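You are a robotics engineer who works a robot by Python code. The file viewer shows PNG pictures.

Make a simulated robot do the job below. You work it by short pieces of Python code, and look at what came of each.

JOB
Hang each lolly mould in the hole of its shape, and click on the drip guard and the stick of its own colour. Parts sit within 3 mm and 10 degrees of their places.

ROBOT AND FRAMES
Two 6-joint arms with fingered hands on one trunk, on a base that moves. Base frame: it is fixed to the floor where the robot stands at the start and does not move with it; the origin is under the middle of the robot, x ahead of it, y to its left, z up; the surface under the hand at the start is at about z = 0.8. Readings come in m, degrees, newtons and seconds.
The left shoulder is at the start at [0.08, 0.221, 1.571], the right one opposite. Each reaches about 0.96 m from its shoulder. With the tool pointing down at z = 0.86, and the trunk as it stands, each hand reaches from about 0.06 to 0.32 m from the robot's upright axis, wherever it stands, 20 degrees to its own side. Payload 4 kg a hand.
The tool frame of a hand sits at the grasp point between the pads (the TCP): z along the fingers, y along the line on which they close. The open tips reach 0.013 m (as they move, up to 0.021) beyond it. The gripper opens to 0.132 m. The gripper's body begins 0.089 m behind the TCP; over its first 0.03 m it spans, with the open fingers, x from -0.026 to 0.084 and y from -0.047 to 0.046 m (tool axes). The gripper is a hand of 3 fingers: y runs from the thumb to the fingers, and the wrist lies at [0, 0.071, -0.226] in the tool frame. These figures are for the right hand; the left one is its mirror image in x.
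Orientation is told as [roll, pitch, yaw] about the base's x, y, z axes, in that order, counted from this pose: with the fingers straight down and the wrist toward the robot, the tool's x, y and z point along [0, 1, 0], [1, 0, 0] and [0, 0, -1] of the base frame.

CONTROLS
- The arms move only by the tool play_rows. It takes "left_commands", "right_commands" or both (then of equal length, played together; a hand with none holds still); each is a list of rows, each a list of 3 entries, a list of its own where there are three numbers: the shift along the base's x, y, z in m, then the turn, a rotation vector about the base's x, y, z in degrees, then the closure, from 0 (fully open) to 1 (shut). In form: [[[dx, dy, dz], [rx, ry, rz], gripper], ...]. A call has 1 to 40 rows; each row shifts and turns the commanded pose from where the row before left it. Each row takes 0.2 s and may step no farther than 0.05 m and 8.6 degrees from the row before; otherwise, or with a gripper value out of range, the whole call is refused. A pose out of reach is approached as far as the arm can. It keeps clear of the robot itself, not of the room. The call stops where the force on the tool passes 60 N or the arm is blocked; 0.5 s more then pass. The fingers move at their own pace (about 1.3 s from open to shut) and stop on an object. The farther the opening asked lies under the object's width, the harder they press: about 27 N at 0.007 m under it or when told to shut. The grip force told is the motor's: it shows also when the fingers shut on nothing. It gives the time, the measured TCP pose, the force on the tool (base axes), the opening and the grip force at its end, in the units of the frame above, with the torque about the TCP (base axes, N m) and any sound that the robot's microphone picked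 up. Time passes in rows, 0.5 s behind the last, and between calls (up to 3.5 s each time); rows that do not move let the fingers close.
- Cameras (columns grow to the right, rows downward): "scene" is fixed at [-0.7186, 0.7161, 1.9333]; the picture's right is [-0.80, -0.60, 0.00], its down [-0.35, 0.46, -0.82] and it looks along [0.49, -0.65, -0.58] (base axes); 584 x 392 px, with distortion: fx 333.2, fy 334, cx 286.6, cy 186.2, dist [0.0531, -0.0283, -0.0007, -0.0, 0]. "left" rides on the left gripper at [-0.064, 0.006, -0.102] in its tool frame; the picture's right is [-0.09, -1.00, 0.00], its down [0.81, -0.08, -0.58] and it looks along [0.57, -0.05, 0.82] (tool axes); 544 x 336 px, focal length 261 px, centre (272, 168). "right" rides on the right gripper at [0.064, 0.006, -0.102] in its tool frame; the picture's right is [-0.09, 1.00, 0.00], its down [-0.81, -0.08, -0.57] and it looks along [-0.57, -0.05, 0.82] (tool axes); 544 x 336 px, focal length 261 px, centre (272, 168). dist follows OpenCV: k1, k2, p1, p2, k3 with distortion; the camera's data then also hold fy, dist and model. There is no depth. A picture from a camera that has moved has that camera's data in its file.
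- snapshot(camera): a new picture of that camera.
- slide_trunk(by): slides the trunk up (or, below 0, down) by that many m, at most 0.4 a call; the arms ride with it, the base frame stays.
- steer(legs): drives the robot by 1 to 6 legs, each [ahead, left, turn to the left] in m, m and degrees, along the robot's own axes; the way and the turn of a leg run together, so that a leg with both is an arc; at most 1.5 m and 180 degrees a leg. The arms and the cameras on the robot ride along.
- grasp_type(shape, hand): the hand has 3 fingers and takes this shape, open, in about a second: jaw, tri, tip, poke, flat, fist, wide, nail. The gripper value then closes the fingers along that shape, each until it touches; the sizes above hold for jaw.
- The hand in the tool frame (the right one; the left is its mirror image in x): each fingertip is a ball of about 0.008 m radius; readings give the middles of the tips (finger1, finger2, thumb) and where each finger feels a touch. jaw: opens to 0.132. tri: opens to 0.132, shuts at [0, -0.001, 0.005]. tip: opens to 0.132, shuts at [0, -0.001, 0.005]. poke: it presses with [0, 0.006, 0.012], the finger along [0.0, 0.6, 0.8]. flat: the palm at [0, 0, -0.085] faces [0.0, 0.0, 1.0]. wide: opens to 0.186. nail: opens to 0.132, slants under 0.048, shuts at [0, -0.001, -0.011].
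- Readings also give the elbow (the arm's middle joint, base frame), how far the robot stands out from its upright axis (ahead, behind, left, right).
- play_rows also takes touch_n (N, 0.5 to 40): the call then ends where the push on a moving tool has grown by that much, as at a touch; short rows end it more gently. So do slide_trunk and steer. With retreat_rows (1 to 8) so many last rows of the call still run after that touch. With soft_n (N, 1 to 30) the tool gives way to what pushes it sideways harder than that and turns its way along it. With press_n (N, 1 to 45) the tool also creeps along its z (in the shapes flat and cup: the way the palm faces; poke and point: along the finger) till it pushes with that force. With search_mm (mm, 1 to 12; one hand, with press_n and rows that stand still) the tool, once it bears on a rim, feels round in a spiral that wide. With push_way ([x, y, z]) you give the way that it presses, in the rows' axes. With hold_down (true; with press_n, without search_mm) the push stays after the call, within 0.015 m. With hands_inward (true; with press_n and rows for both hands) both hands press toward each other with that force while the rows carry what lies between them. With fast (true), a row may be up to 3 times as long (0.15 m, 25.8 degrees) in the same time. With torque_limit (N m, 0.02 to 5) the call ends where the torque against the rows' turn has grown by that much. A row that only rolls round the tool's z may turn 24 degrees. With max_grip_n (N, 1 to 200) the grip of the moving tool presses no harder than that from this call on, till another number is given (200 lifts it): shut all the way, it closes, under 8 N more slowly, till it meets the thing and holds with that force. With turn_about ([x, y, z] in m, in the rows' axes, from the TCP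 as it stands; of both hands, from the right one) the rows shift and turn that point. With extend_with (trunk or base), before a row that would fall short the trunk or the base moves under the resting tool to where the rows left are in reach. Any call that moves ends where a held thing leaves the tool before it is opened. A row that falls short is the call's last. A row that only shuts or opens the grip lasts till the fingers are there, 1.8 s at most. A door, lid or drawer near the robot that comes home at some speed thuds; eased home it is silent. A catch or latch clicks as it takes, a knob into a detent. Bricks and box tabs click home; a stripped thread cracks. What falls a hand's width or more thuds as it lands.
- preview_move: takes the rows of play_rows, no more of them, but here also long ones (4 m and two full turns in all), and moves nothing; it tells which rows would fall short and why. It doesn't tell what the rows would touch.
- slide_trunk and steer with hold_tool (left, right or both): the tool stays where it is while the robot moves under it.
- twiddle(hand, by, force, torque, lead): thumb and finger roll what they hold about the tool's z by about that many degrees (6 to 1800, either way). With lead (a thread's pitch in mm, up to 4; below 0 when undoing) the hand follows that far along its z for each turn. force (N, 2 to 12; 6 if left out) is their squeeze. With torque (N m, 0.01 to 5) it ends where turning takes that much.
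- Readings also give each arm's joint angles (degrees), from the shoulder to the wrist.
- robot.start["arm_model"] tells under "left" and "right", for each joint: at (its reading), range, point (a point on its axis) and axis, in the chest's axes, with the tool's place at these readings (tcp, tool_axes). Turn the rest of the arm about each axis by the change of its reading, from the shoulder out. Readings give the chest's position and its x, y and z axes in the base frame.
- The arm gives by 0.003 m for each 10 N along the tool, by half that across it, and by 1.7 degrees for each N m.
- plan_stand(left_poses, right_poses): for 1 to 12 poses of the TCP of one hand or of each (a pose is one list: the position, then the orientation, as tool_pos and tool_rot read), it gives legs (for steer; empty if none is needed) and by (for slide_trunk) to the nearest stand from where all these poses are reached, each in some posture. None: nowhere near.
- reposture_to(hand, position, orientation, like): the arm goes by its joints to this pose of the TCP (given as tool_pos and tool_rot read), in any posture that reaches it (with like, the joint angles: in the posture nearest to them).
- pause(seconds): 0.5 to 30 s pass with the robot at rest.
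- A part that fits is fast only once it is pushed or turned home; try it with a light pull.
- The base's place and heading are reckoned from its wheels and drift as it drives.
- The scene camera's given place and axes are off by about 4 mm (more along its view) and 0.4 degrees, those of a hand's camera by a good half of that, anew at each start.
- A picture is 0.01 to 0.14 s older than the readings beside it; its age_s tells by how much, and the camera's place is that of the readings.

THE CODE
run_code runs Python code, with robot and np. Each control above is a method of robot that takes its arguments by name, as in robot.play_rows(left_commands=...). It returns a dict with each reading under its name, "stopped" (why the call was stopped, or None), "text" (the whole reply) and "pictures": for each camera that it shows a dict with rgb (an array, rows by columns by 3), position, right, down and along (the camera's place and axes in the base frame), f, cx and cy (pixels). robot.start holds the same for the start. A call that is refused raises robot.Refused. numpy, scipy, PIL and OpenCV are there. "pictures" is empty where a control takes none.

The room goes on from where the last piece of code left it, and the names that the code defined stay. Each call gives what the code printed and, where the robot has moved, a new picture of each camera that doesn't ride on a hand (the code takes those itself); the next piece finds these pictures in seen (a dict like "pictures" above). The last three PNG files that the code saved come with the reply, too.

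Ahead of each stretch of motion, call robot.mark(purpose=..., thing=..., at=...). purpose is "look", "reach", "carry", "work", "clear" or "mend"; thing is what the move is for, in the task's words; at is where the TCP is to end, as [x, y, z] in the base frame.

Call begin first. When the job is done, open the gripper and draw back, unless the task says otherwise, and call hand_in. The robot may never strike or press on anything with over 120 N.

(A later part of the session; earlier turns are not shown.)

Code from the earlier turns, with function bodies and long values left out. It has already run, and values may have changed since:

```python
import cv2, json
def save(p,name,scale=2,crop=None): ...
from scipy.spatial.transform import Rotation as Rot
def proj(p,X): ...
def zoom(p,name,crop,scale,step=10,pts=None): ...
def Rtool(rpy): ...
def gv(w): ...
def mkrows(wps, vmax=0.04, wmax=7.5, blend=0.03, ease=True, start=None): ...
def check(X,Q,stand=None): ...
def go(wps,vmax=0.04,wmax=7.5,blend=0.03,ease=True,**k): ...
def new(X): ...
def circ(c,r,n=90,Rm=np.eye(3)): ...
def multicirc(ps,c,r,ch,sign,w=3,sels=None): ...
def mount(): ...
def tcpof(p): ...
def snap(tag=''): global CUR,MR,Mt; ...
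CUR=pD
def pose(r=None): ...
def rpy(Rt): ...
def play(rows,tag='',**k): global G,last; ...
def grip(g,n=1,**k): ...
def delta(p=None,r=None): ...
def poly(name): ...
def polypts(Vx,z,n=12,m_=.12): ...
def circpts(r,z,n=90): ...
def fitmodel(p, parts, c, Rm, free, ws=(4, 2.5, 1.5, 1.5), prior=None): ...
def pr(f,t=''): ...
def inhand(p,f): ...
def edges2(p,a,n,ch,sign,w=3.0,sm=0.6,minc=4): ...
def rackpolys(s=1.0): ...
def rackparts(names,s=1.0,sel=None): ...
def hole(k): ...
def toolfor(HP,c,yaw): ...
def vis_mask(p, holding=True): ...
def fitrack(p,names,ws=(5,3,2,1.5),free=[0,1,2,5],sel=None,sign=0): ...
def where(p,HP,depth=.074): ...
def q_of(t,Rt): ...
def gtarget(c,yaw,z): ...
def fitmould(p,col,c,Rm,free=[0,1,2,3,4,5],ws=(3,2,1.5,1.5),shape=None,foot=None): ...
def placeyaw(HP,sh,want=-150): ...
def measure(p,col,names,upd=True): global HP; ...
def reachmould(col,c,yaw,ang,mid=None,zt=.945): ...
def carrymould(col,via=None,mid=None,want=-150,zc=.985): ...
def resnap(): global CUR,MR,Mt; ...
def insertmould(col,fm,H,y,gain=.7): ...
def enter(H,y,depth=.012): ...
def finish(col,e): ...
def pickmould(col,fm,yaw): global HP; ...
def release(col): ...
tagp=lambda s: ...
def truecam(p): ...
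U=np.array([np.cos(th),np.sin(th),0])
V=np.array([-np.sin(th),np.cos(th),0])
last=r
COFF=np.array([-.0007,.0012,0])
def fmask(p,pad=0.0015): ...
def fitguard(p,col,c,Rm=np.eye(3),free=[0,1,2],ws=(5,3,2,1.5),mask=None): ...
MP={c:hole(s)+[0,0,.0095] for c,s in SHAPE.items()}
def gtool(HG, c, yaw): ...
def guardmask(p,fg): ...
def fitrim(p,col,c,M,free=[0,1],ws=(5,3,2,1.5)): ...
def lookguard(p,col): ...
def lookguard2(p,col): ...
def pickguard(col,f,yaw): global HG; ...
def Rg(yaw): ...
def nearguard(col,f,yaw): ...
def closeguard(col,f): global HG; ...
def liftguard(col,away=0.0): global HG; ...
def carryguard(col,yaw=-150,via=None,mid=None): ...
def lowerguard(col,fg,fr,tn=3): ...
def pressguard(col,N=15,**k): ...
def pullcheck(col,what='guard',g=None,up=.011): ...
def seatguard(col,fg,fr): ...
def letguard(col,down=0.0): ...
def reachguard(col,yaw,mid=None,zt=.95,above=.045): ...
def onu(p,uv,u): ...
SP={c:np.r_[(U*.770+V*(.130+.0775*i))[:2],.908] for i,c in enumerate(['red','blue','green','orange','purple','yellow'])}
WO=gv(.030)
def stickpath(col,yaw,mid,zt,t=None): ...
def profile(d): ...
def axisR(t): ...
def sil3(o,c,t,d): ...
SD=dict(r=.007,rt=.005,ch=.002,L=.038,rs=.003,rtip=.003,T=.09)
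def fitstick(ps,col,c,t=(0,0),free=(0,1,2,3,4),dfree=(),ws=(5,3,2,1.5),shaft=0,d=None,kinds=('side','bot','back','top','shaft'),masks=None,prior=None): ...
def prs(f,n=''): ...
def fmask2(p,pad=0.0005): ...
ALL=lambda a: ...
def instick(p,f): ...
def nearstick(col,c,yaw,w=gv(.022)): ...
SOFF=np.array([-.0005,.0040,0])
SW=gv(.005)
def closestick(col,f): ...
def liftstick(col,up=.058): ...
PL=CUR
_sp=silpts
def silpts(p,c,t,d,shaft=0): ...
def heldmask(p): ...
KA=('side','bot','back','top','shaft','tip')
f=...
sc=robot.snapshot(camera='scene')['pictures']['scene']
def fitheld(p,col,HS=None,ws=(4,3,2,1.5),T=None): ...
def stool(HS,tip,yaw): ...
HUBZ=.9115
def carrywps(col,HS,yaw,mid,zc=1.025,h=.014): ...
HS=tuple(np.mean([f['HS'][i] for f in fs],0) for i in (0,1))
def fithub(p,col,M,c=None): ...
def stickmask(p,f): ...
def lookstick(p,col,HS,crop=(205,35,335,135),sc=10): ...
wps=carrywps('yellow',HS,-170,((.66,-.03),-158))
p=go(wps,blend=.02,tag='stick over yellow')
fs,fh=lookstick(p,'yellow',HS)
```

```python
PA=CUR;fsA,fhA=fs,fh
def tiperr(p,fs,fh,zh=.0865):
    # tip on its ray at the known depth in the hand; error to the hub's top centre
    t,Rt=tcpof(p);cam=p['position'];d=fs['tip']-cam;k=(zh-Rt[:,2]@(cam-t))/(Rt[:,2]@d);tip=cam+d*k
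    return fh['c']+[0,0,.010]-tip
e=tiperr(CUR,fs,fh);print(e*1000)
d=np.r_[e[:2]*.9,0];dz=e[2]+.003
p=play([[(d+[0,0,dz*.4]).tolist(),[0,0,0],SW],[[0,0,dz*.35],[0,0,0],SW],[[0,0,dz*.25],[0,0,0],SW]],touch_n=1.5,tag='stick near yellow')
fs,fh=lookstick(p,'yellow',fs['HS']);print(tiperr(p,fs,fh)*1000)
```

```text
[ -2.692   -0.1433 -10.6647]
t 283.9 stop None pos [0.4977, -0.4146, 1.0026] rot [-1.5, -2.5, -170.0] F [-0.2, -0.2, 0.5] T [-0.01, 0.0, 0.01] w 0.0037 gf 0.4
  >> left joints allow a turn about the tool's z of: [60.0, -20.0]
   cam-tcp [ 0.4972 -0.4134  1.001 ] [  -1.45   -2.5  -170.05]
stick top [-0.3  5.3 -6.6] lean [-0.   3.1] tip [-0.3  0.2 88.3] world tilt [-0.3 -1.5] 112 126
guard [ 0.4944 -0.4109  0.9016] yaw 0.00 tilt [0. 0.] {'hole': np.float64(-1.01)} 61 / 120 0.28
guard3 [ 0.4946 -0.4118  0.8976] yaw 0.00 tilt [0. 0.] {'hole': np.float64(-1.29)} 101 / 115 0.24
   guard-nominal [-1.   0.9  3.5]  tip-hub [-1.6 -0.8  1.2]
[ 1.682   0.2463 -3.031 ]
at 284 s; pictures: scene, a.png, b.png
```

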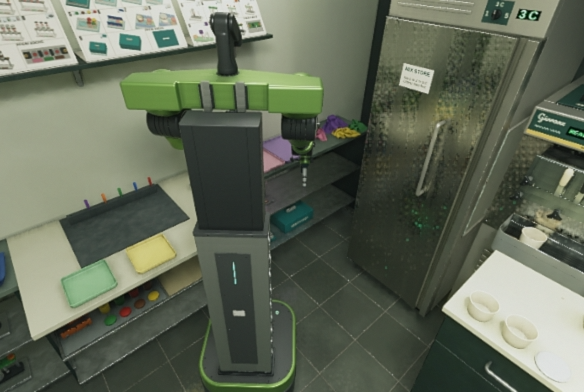

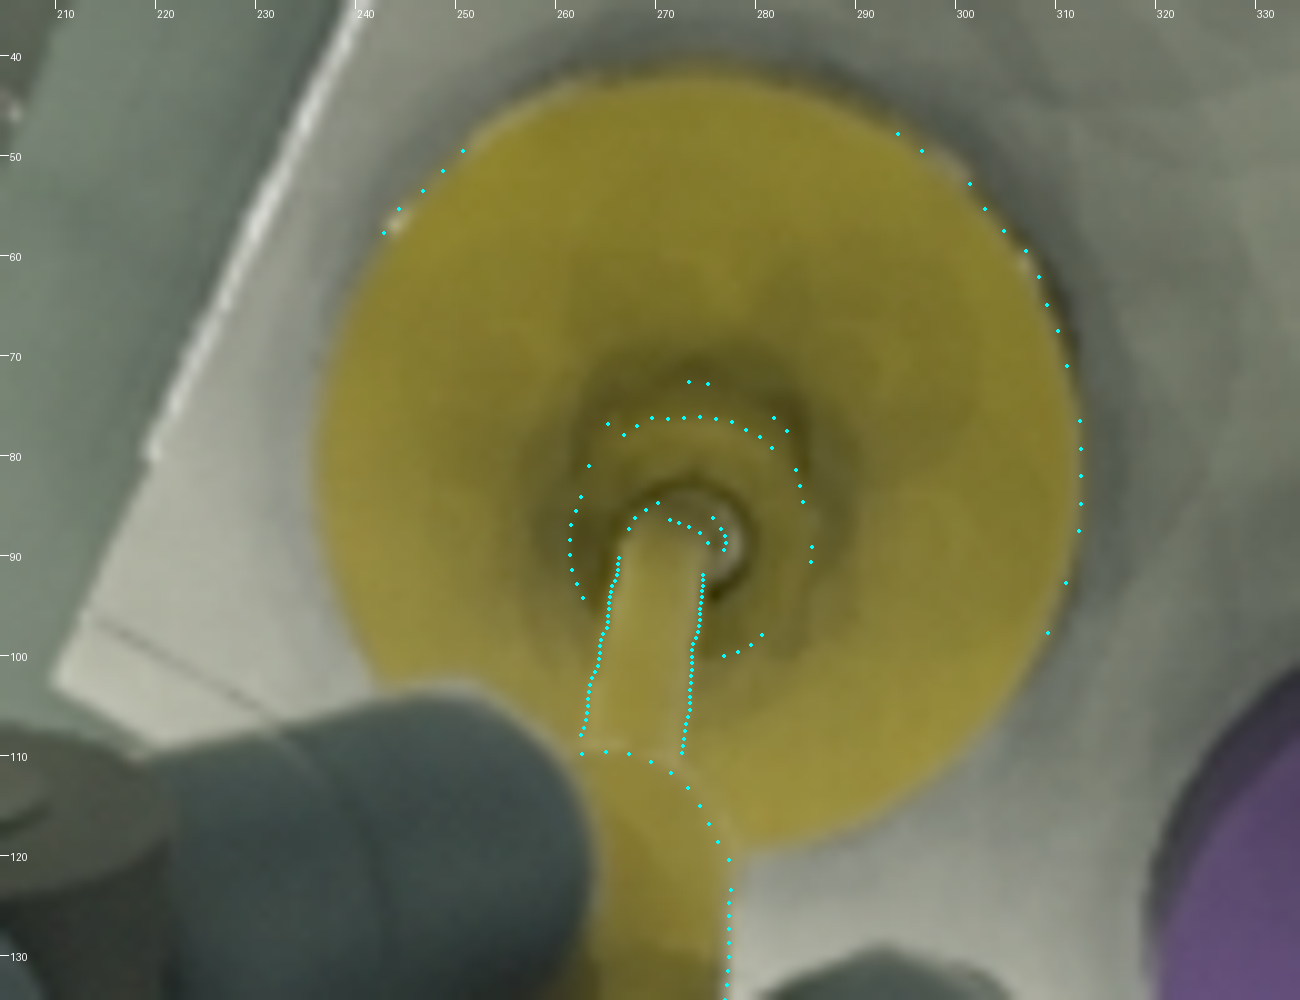

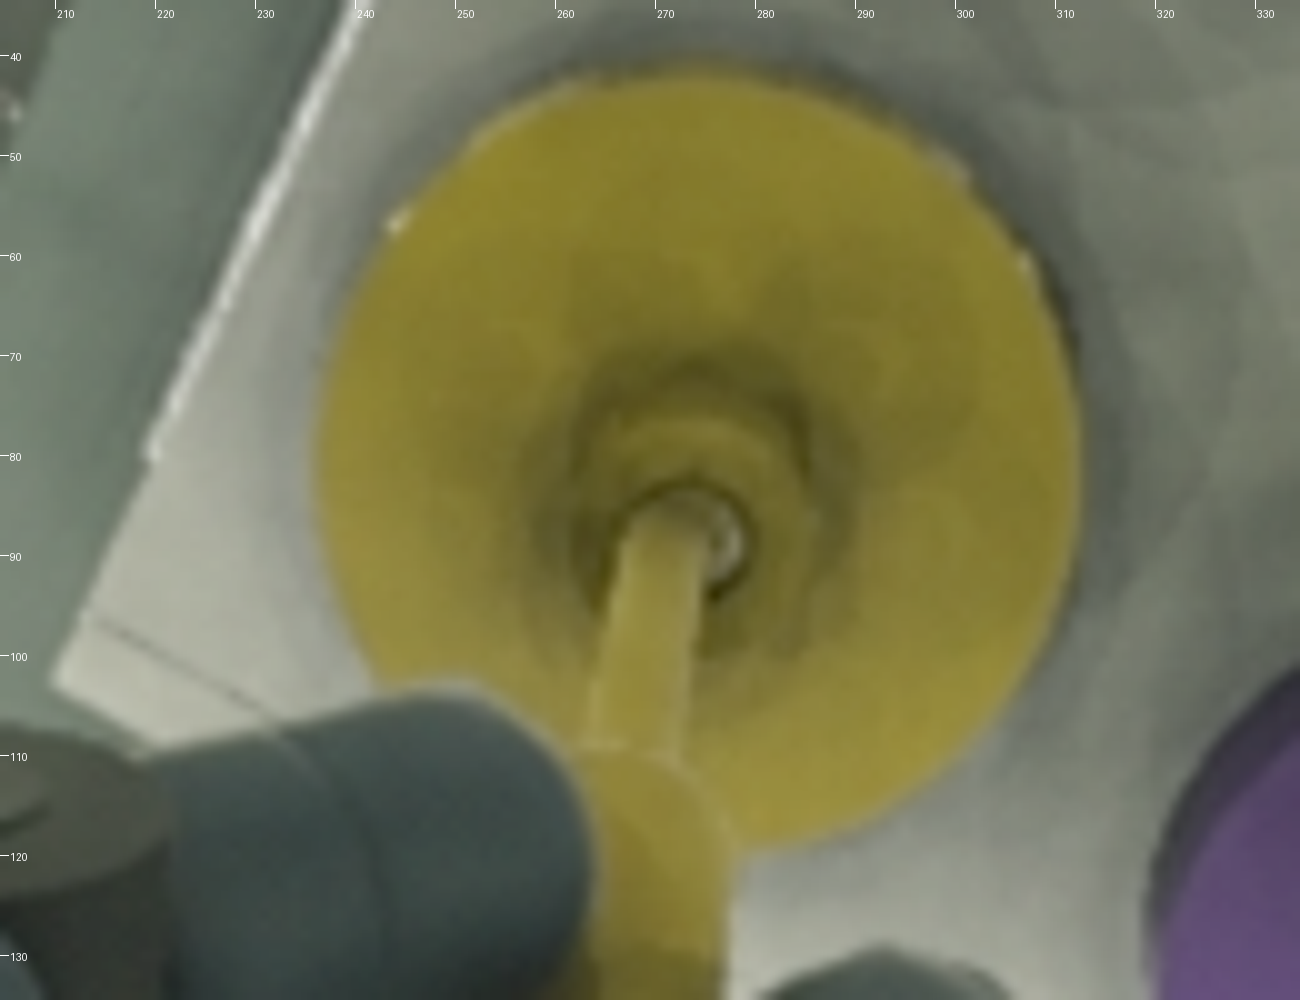

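```python
print(last['left_fingertips'],last.get('left_touch'))
e=tiperr(CUR,fs,fh);d=np.r_[e[:2]*.75,0]
p=play([[(d+[0,0,-.001]).tolist(),[0,0,0],SW]]+[[[0,0,-.002],[0,0,0],SW]]*3+[[[0,0,-.003],[0,0,0],SW]]*2,touch_n=1.5,tag='stick in yellow')
print(last['left_fingertips'],last.get('left_touch'))
q=dict(p);q['rgb']=(255*(p['rgb']/255.)**.75).astype(np.uint8);zoom(q,'a.png',(205,35,335,185),8,10)
```

```text
[[-0.0116, 0.0107, 0.0046], [0.0118, 0.0105, 0.0066], [0.0005, -0.0106, 0.0044]] [[-0.0064, 0.0073, 0.005], [0.0067, 0.0063, 0.005], [-0.0012, -0.0026, 0.0049]]
t 285.8 stop None pos [0.4981, -0.4143, 0.9897] rot [-1.5, -2.4, -170.0] F [0.4, 0.3, -0.5] T [0.0, 0.02, 0.03] w 0.0063 gf 4.5
  >> left joints allow a turn about the tool's z of: [60.0, -20.0]
   cam-tcp [ 0.4989 -0.414   0.9898] [  -1.44   -2.49 -169.97]
[[-0.0116, 0.0107, 0.0046], [0.0119, 0.0105, 0.0047], [-0.0004, -0.0111, 0.0032]] [[-0.0061, 0.0063, 0.005], [0.0063, 0.0065, 0.0047], [-0.001, -0.0029, 0.0037]]
at 286 s; pictures: scene, a.png
```

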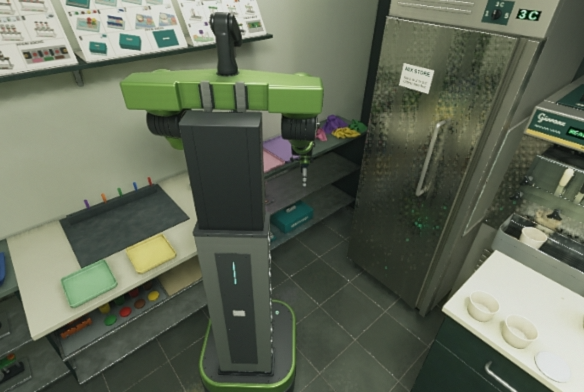

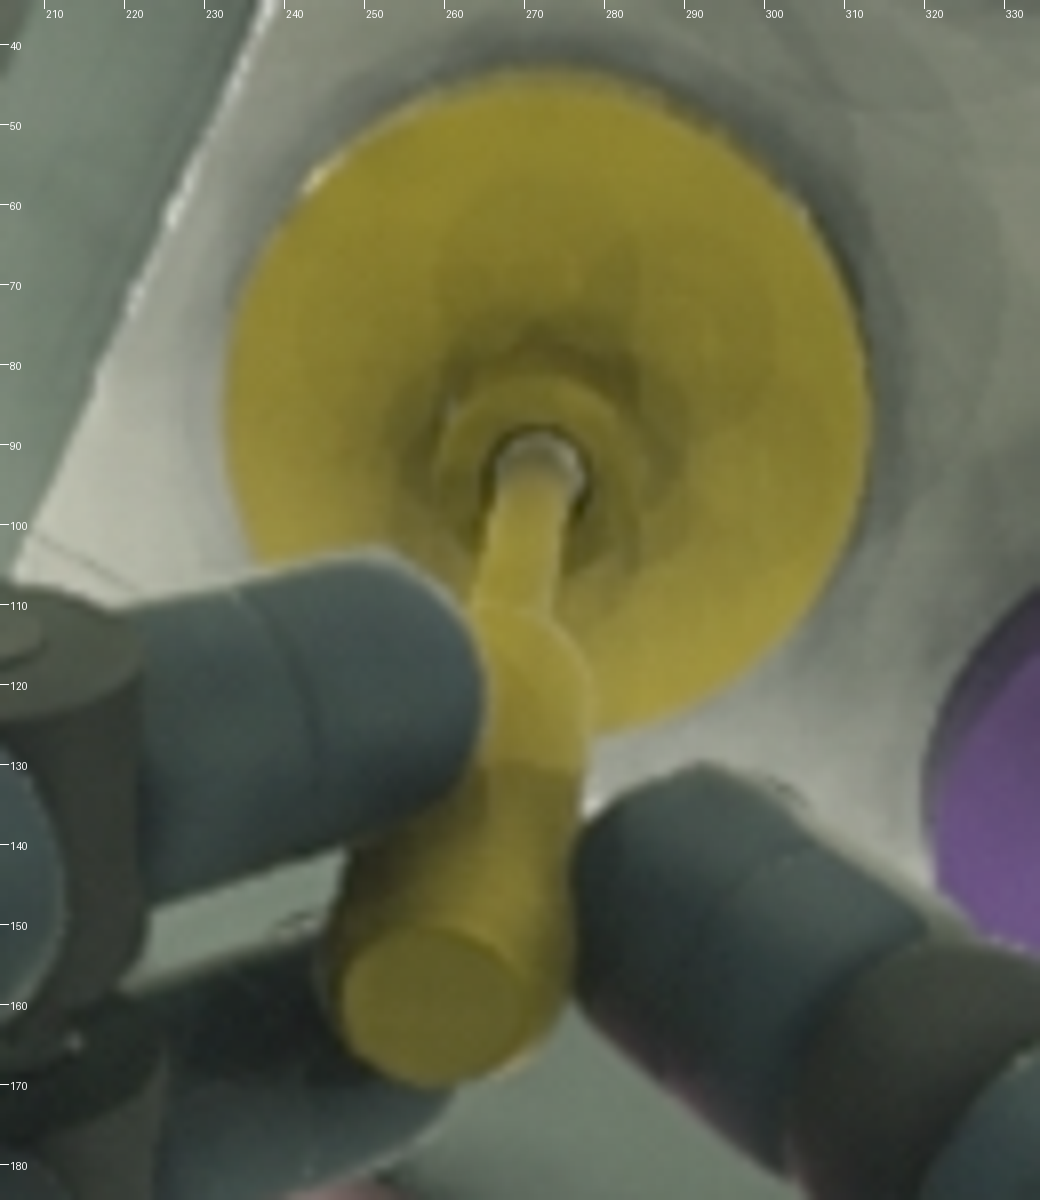

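```python
def sinkstick(col,dz,tn=2.5):
    n=int(np.ceil(dz/.005))
    p=play([[[0,0,-dz/n],[0,0,0],SW]]*n,touch_n=tn,tag='stick down '+col)
    print(last['left_fingertips'],last.get('left_touch'))
    q=dict(p);q['rgb']=(255*(p['rgb']/255.)**.75).astype(np.uint8);zoom(q,'a.png',(195,45,345,195),8,10);return p
p=sinkstick('yellow',.048)
```

```text
t 288.6 stop stopped in row 10 (left hand): the force on the tool changed by as much as was asked; the commanded pose now lies on the row's line, as far along as the tool got pos [0.4985, -0.4137, 0.9432] rot [-1.5, -2.4, -170.0] F [-0.1, 0.3, 0.5] T [0.01, 0.02, 0.0] w 0.0033 gf 0.5
  >> left joints allow a turn about the tool's z of: [60.0, -40.0] | heard: snap | stopped in row 10 (left hand): the force on the tool changed by as much as was asked; the commanded pose now lies on the row's line, as far along as the tool got
   cam-tcp [ 0.4972 -0.4124  0.9449] [  -1.47   -2.53 -170.01]
[[-0.0125, 0.011, 0.0064], [0.0124, 0.0093, 0.0063], [0.0, -0.0119, 0.0043]] [[-0.0061, 0.0068, 0.0053], [0.0051, 0.0072, 0.006], [-0.0008, -0.0042, 0.0045]]
at 289 s; pictures: scene, a.png
```

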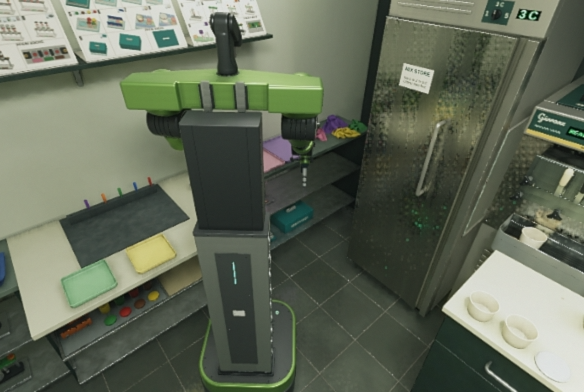

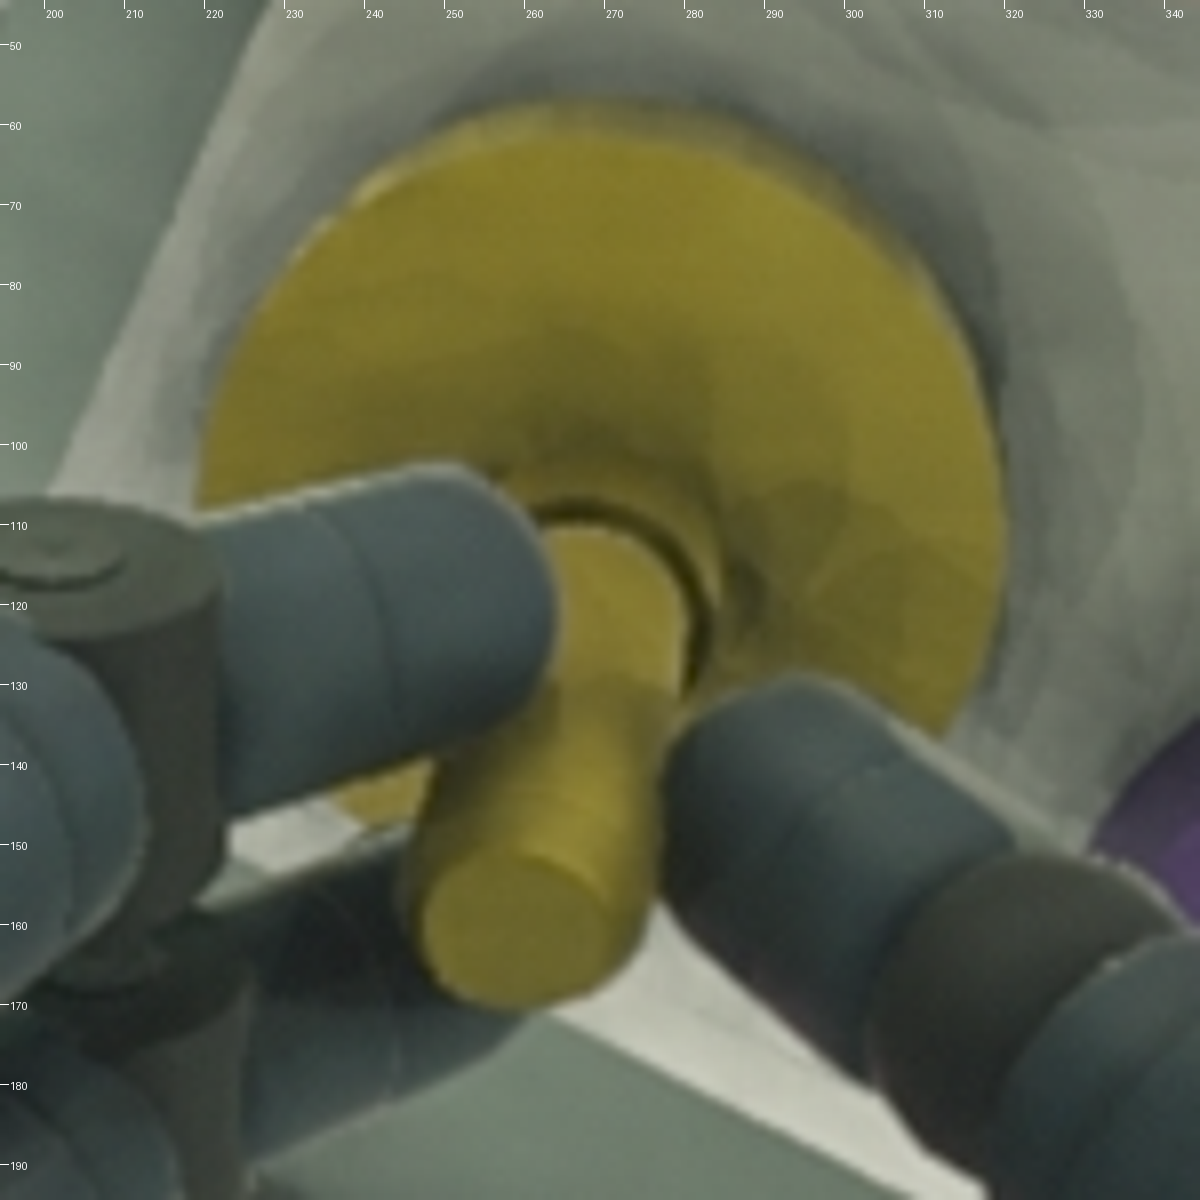

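```python
def pullstick(col,up=.007):
    robot.mark(purpose='work',thing=col+' stick',at=[*pose()[0][:2],.95])
    pP=CUR;p=play([[[0,0,up/3],[0,0,0],SW]]*3,tag='pull stick '+col);print('rose',(tcpof(p)[0]-tcpof(pP)[0])*1000)
    for q in (pP,p):
        t,Rt=tcpof(q);fs=fitstick([q],col,t+Rt@np.array([-.0004,.005,-.008]),free=(0,1,2),ws=(4,3,2,1.5),masks=[heldmask(q)]);fs['d']['T']=.04
        g=fitguard(q,col,fs['c']-[0,0,.051],ws=(8,5,3,2,1.5),mask=stickmask(q,fs));print('stick top',fs['c'].round(4),'in hand',(instick(q,fs)[0]*1000).round(1),'guard',g['c'].round(4),g['n'],'in hand',(inhand(q,g)[0]*1000).round(1))
    save(np.hstack([(255*(q['rgb'][35:190,195:345]/255.)**.7).astype(np.uint8) for q in (pP,p)]),'b.png',4.6);return p
p=pullstick('yellow')
```

```text
t 289.5 stop None pos [0.4988, -0.4138, 0.9506] rot [-1.4, -2.5, -170.1] F [0.2, -0.1, -0.8] T [-0.01, -0.01, 0.0] w 0.0049 gf 1.0
  >> left joints allow a turn about the tool's z of: [60.0, -30.0]
   cam-tcp [ 0.4984 -0.4132  0.9508] [  -1.41   -2.46 -170.08]
rose [ 1.1757 -0.8056  5.8693]
stick top [ 0.4926 -0.4109  0.9554] in hand [ -2.5   4.7 -10.1] guard [ 0.494  -0.4122  0.9024] 57 in hand [ 0.3  1.2 42.7]
stick top [ 0.4938 -0.4106  0.9635] in hand [ -3.6   4.6 -12.5] guard [ 0.4954 -0.4125  0.9   ] 55 in hand [-0.   0.6 50.9]
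at 290 s; pictures: scene, b.png
```

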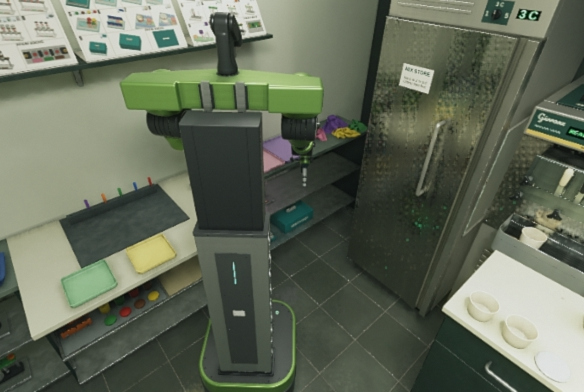

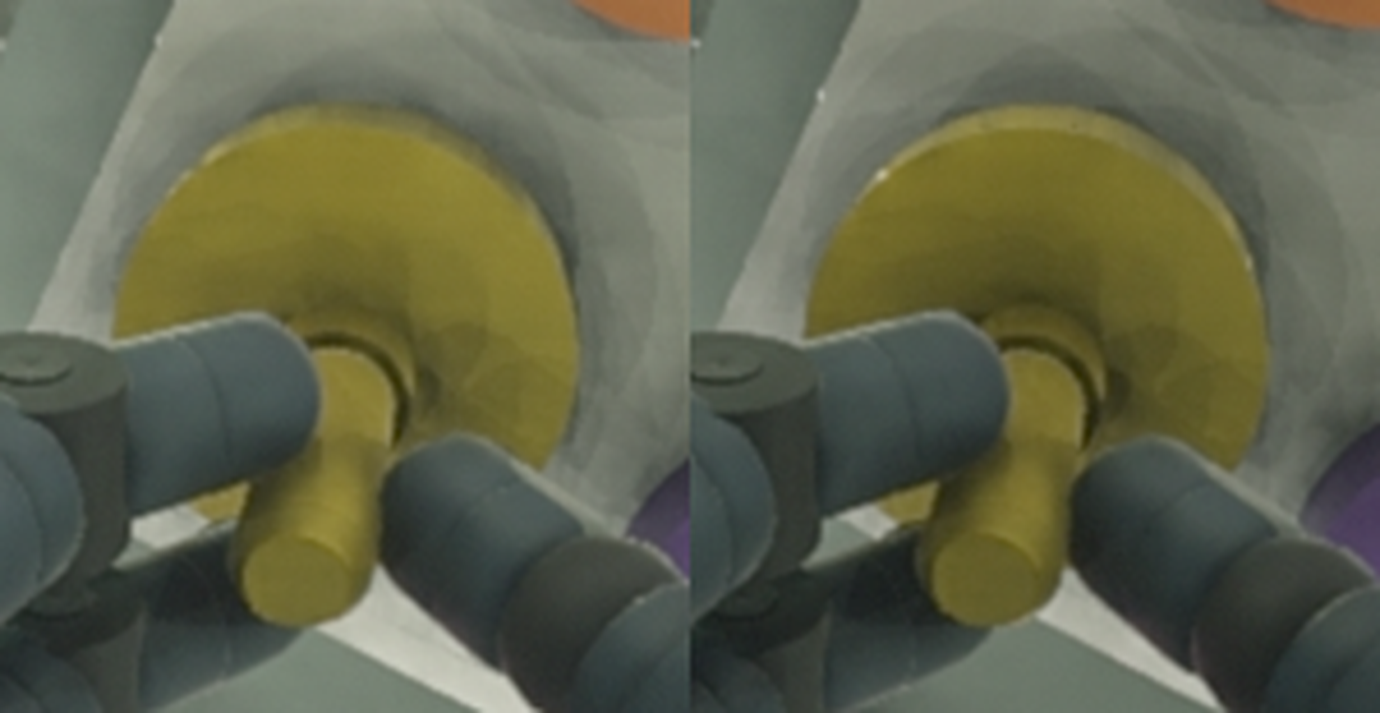

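```python
for i,c in enumerate(['red','blue','green','orange','purple','yellow']): SP[c]=np.r_[(U*.7657+V*(.1275+.078*i))[:2],.909]
SDONE=[]
def letstick(col,down=.005):
    t=pose()[0];robot.mark(purpose='clear',thing=col+' stick',at=[t[0],t[1],.985])
    p=play([[[0,0,-down],[0,0,0],SW],[[0,0,0],[0,0,0],gv(.018)],[[0,0,.003],[0,0,0],WO]],tag='released stick '+col);SDONE.append(col);print(last.get('left_touch'))
    q=dict(p);q['rgb']=(255*(p['rgb']/255.)**.7).astype(np.uint8);zoom(q,'b.png',(170,30,370,200),6,20);return p
def reachwps(col,yaw,mid,zt=.992):
    t,Ra=pose();Rt=Rtool([0,0,yaw]);tg_=SP[col]-Rt@SOFF+[0,0,.026]
    return [((t[0],t[1],zt),None,WO)]+([(np.r_[mid[0],zt-.005],mid[1],WO)] if mid else [])+[(tg_+[0,0,.028],yaw,WO),(tg_,yaw,WO)],tg_
def reachstick(col,yaw,mid,zt=.992):
    wps,tg_=reachwps(col,yaw,mid,zt);rows,X,Q=mkrows(wps,blend=.016);print('margin',check(X,Q),len(rows))
    robot.mark(purpose='reach',thing=col+' stick',at=[*tg_[:2],.9])
    p=go(wps,blend=.016,tag='hover stick '+col);assert not last['stopped']
    f=fitstick([p],col,SP[col],free=(0,1),ws=(8,5,3),masks=[fmask2(p)]);f=fitstick([p],col,f['c'],free=(0,1,2),ws=(3,2,1.5),masks=[fmask2(p)]);prs(f);print('in hand',instick(p,f)[0])
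    zoom(p,'a.png',(0,0,544,336),2.5,20,f['pts'][0]);return f
wps,_=reachwps('purple',-112,((.66,-.03),-148));rows,X,Q=mkrows(wps,blend=.016);print(check(X,Q));print(X[:5].round(3))
assert check(X,Q)>3
letstick('yellow',.0055)
f=reachstick('purple',-112,((.66,-.03),-148))
```

```text
11.990574714922445
[[ 0.498 -0.413  0.951]
 [ 0.498 -0.413  0.964]
 [ 0.503 -0.402  0.988]
 [ 0.517 -0.37   0.991]
 [ 0.532 -0.333  0.991]]
t 291.5 stop None pos [0.4989, -0.4148, 0.9493] rot [-1.4, -2.5, -170.0] F [0.7, 0.8, 0.3] T [0.01, -0.01, -0.02] w 0.0295 gf 0.0
  >> left joints allow a turn about the tool's z of: [60.0, -40.0]
   cam-tcp [ 0.4981 -0.4131  0.9495] [  -1.57   -2.52 -169.93]
None
margin 11.849154366172328 22
t 297.2 stop None pos [0.8589, 0.2311, 0.9346] rot [0.0, 0.1, -112.0] F [-0.3, 0.2, -0.3] T [0.0, 0.0, -0.02] w 0.0295 gf 0.0
  >> left joints allow a turn about the tool's z of: [50.0, -60.0]
   cam-tcp [0.8582 0.2295 0.9342] [  -0.02    0.09 -112.1 ]
 [0.8537 0.2252 0.9102] [0.7663 0.4385 0.9102] tilt [0. 0.] {'r': 7.0, 'rt': 5.2, 'ch': 3.0, 'L': 40.0, 'rs': 3.0, 'rtip': 3.0, 'T': 95.0} 89 94 0.2
in hand [-0.0025  0.0057  0.024 ]
at 297 s; pictures: scene, b.png, a.png
```

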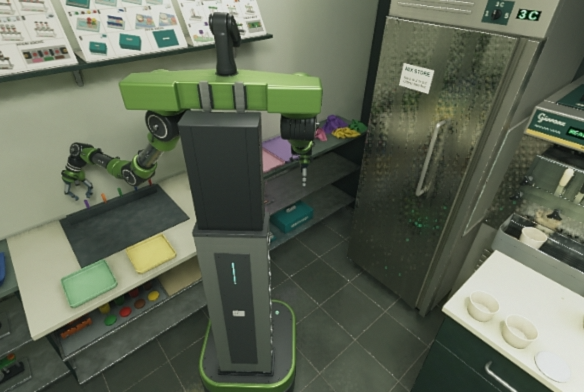

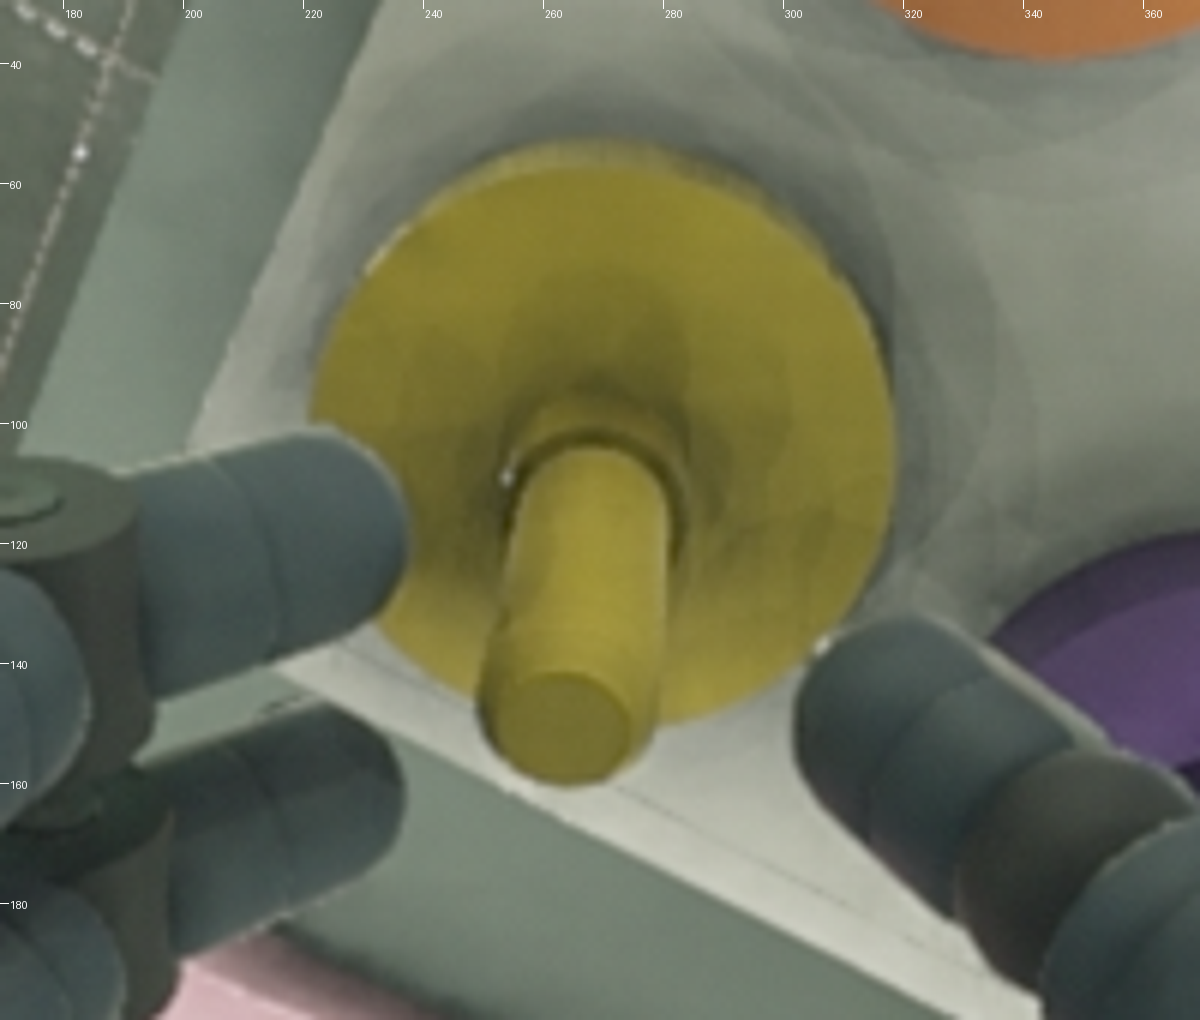

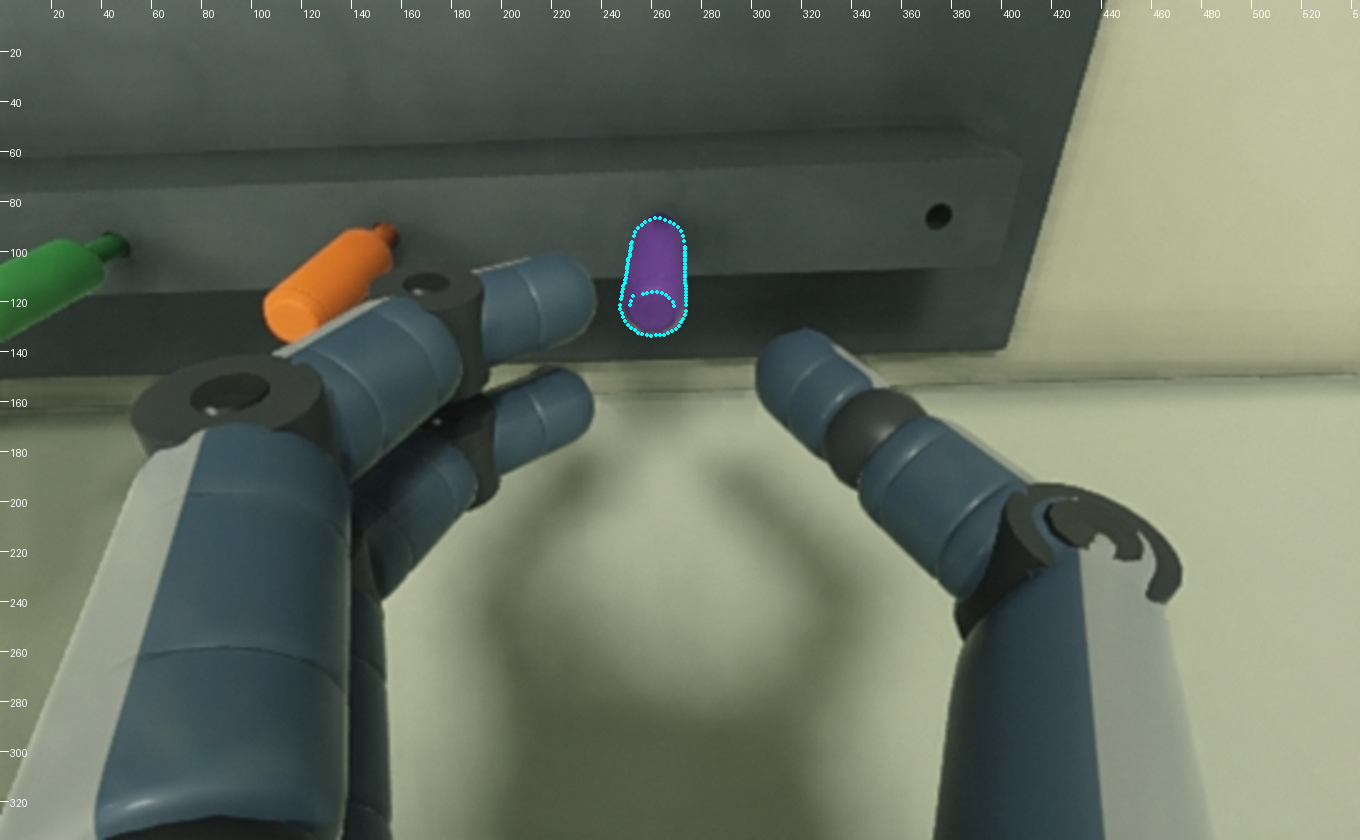

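```python
def atz(p,c,z=.909):
    d=c-p['position'];return p['position']+d*(z-p['position'][2])/d[2]
f=nearstick('purple',atz(CUR,f['c']),-112)
f=closestick('purple',f)
```

```text
t 298.5 stop None pos [0.8534, 0.2287, 0.9012] rot [0.0, 0.1, -112.1] F [-0.1, -0.6, 0.1] T [0.0, 0.02, 0.01] w 0.0203 gf 0.0
  >> left joints allow a turn about the tool's z of: [50.0, -50.0]
   cam-tcp [0.8533 0.2283 0.9026] [   0.01    0.01 -112.07]
 [0.8542 0.2259 0.9099] [0.7666 0.4393 0.9099] tilt [0. 0.] {'r': 7.0, 'rt': 5.2, 'ch': 3.0, 'L': 40.0, 'rs': 3.0, 'rtip': 3.0, 'T': 95.0} 85 94 0.23
in hand [ 0.0017  0.0019 -0.0073] [[-0.0119, 0.0181, 0.0051], [0.0123, 0.0185, 0.0053], [-0.0002, -0.0181, 0.0039]] None
t 300.1 stop None pos [0.856, 0.2286, 0.8999] rot [0.0, 0.0, -112.0] F [-0.3, 0.3, 0.7] T [-0.03, 0.0, -0.06] w 0.0079 gf 8.0
  >> left joints allow a turn about the tool's z of: [50.0, -50.0]
   cam-tcp [0.8561 0.2281 0.8998] [  -0.04   -0.05 -112.11]
 [0.8547 0.2244 0.9074] [0.7675 0.4379 0.9074] tilt [0. 0.] {'r': 7.0, 'rt': 5.2, 'ch': 3.0, 'L': 40.0, 'rs': 3.0, 'rtip': 3.0, 'T': 95.0} 21 26 0.27
in hand [ 0.0001  0.004  -0.0075] [[-0.012, 0.0079, 0.0041], [0.012, 0.0119, 0.0057], [-0.0008, -0.0103, 0.0031]] [[-0.0043, 0.0064, 0.0038], [0.0066, 0.0086, 0.0046], [0.001, -0.0029, 0.0028]]
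at 300 s; pictures: scene, a.png
```

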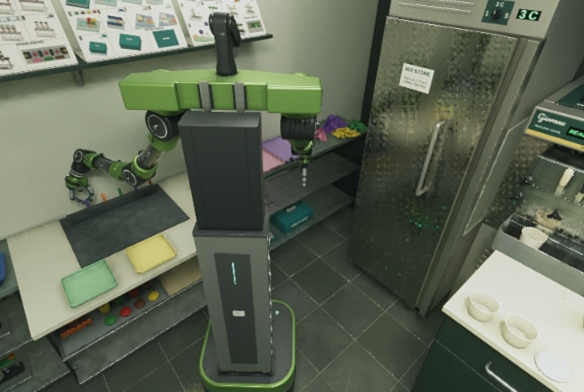

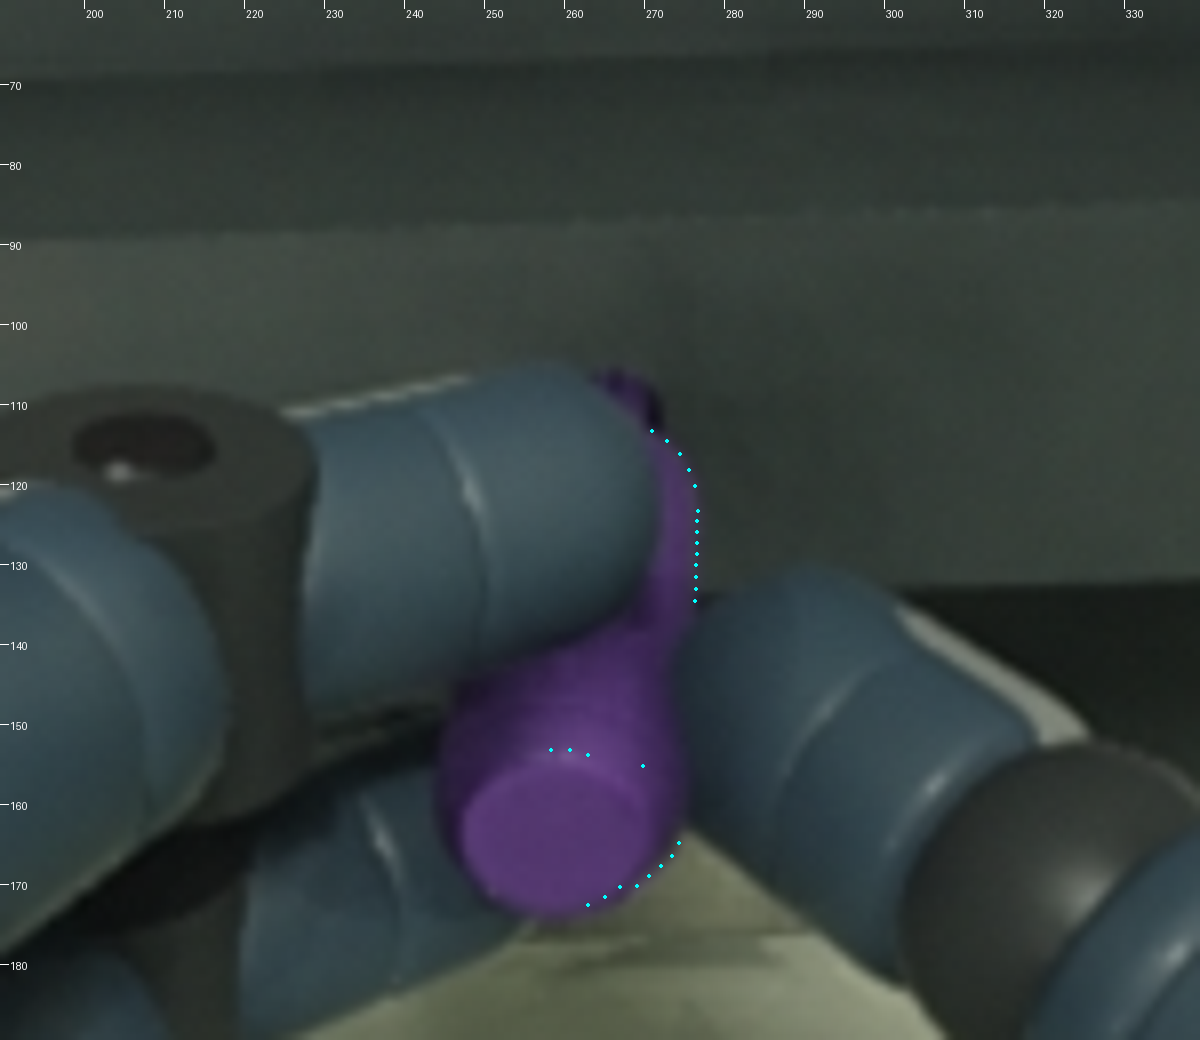

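```python
p=liftstick('purple',.028)
zoom(p,'a.png',(190,60,340,190),8,10)
```

```text
t 302.1 stop None pos [0.8559, 0.229, 0.9281] rot [0.0, 0.1, -112.1] F [-0.4, 0.0, -0.2] T [0.0, 0.01, 0.01] w 0.0068 gf 4.3
  >> left joints allow a turn about the tool's z of: [50.0, -60.0]
   cam-tcp [0.8562 0.2284 0.9277] [   0.      0.02 -112.05]
[[-0.012, 0.0079, 0.0041], [0.012, 0.0119, 0.0057], [-0.0008, -0.0103, 0.0031]] [[-0.0048, 0.0049, 0.0042], [0.0069, 0.0078, 0.0054], [0.0005, -0.0026, 0.0031]]
at 302 s; pictures: scene, a.png
```

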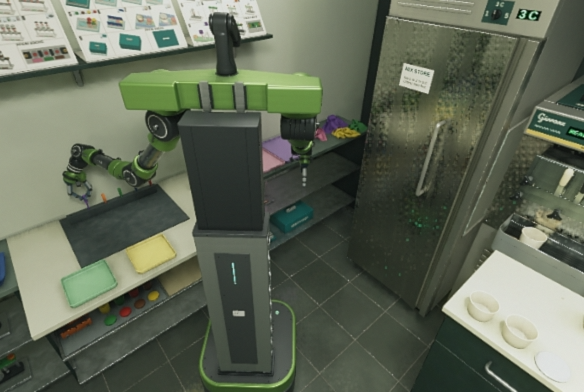

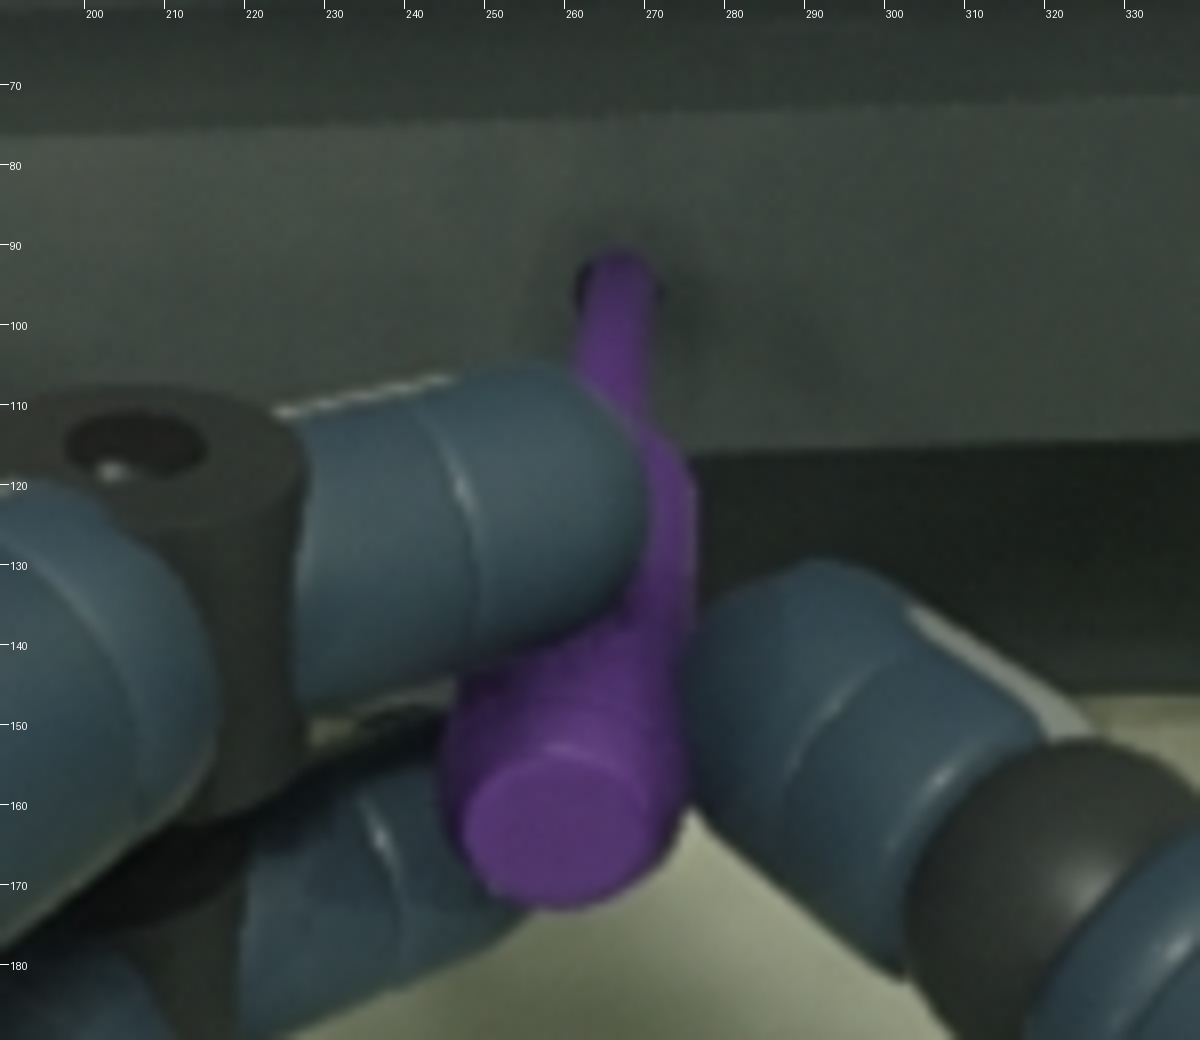

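```python
HS0=(np.array([-.0003,.0048,-.008]),np.array([0,np.sin(np.radians(2.4)),-np.cos(np.radians(2.4))]))
def carrystick(col,yaw,mid,HS=HS0,zc=1.025,h=.013,dry=False):
    t,Ra=pose();n=max(2,int(np.ceil((.955-t[2])/.014)));s=np.linspace(.6,1.3,n);s=s/s.sum()*(.955-t[2])
    pre=[[[0,0,float(x)],[0,0,0],SW] for x in s];t0=np.r_[t[:2],.955]
    tp,Rt=stool(HS,np.r_[MP[col][:2],HUBZ+h],yaw);Rv=lambda y:stool(HS,[0,0,0],y)[1]
    y0=rpy(Ra)[2];y0=y0-360 if y0>0 else y0
    a=t-U*.035;a[2]=zc-.005
    wps=[(a,Rv(y0-8),SW)]+([(np.r_[mid[0],zc],Rv(mid[1]),SW)] if mid else [])+[(np.r_[tp[:2],zc+.003],Rt,SW),(tp,Rt,SW)]
    rows,X,Q=mkrows(wps,blend=.02,start=(t0,Ra));w=check(X,Q);print('margin',w,len(rows)+n)
    if dry: return X
    assert w>2.5
    robot.mark(purpose='carry',thing=col+' stick',at=[*tp[:2],.944])
    p=play(pre+rows,tag='stick over '+col);print(last['left_fingertips'],last.get('left_touch'));assert not last['stopped']
    return lookstick(p,col,HS)
for yaw in (-155,-165): carrystick('purple',yaw,((.68,-.06),-150),dry=True)
fs,fh=carrystick('purple',-162,((.68,-.06),-150));print(tiperr(CUR,fs,fh)*1000)
```

```text
margin 8.792646414100574 24
margin 11.508284818607379 24
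margin 10.794243138154897 24
t 308.3 stop None pos [0.5754, -0.4309, 1.013] rot [0.2, -2.1, -161.9] F [0.1, -0.1, 0.5] T [-0.01, 0.01, 0.02] w 0.006 gf 3.1
  >> left joints allow a turn about the tool's z of: [60.0, -30.0]
   cam-tcp [ 0.5742 -0.4295  1.0127] [   0.14   -2.05 -161.87]
[[-0.0123, 0.0087, 0.0043], [0.012, 0.0119, 0.0057], [-0.0008, -0.0103, 0.0031]] [[-0.006, 0.0056, 0.0049], [0.0073, 0.0083, 0.0047], [0.0011, -0.0036, 0.0038]]
stick top [ 1.7  5.6 -6.7] lean [2.3 4. ] tip [-2.  -0.9 88. ] world tilt [-1.2 -2.6] 110 127
guard [ 0.5712 -0.4297  0.9016] yaw 0.00 tilt [0. 0.] {'hole': np.float64(1.05)} 82 / 119 0.32
guard3 [ 0.5717 -0.4308  0.8981] yaw 0.00 tilt [0. 0.] {'hole': np.float64(-0.61)} 83 / 112 0.23
   guard-nominal [0.5 2.3 3.5]  tip-hub [ 0.3  1.2 13.1]
[ -0.155   -1.6808 -14.6287]
at 308 s; pictures: scene, a.png, b.png
```

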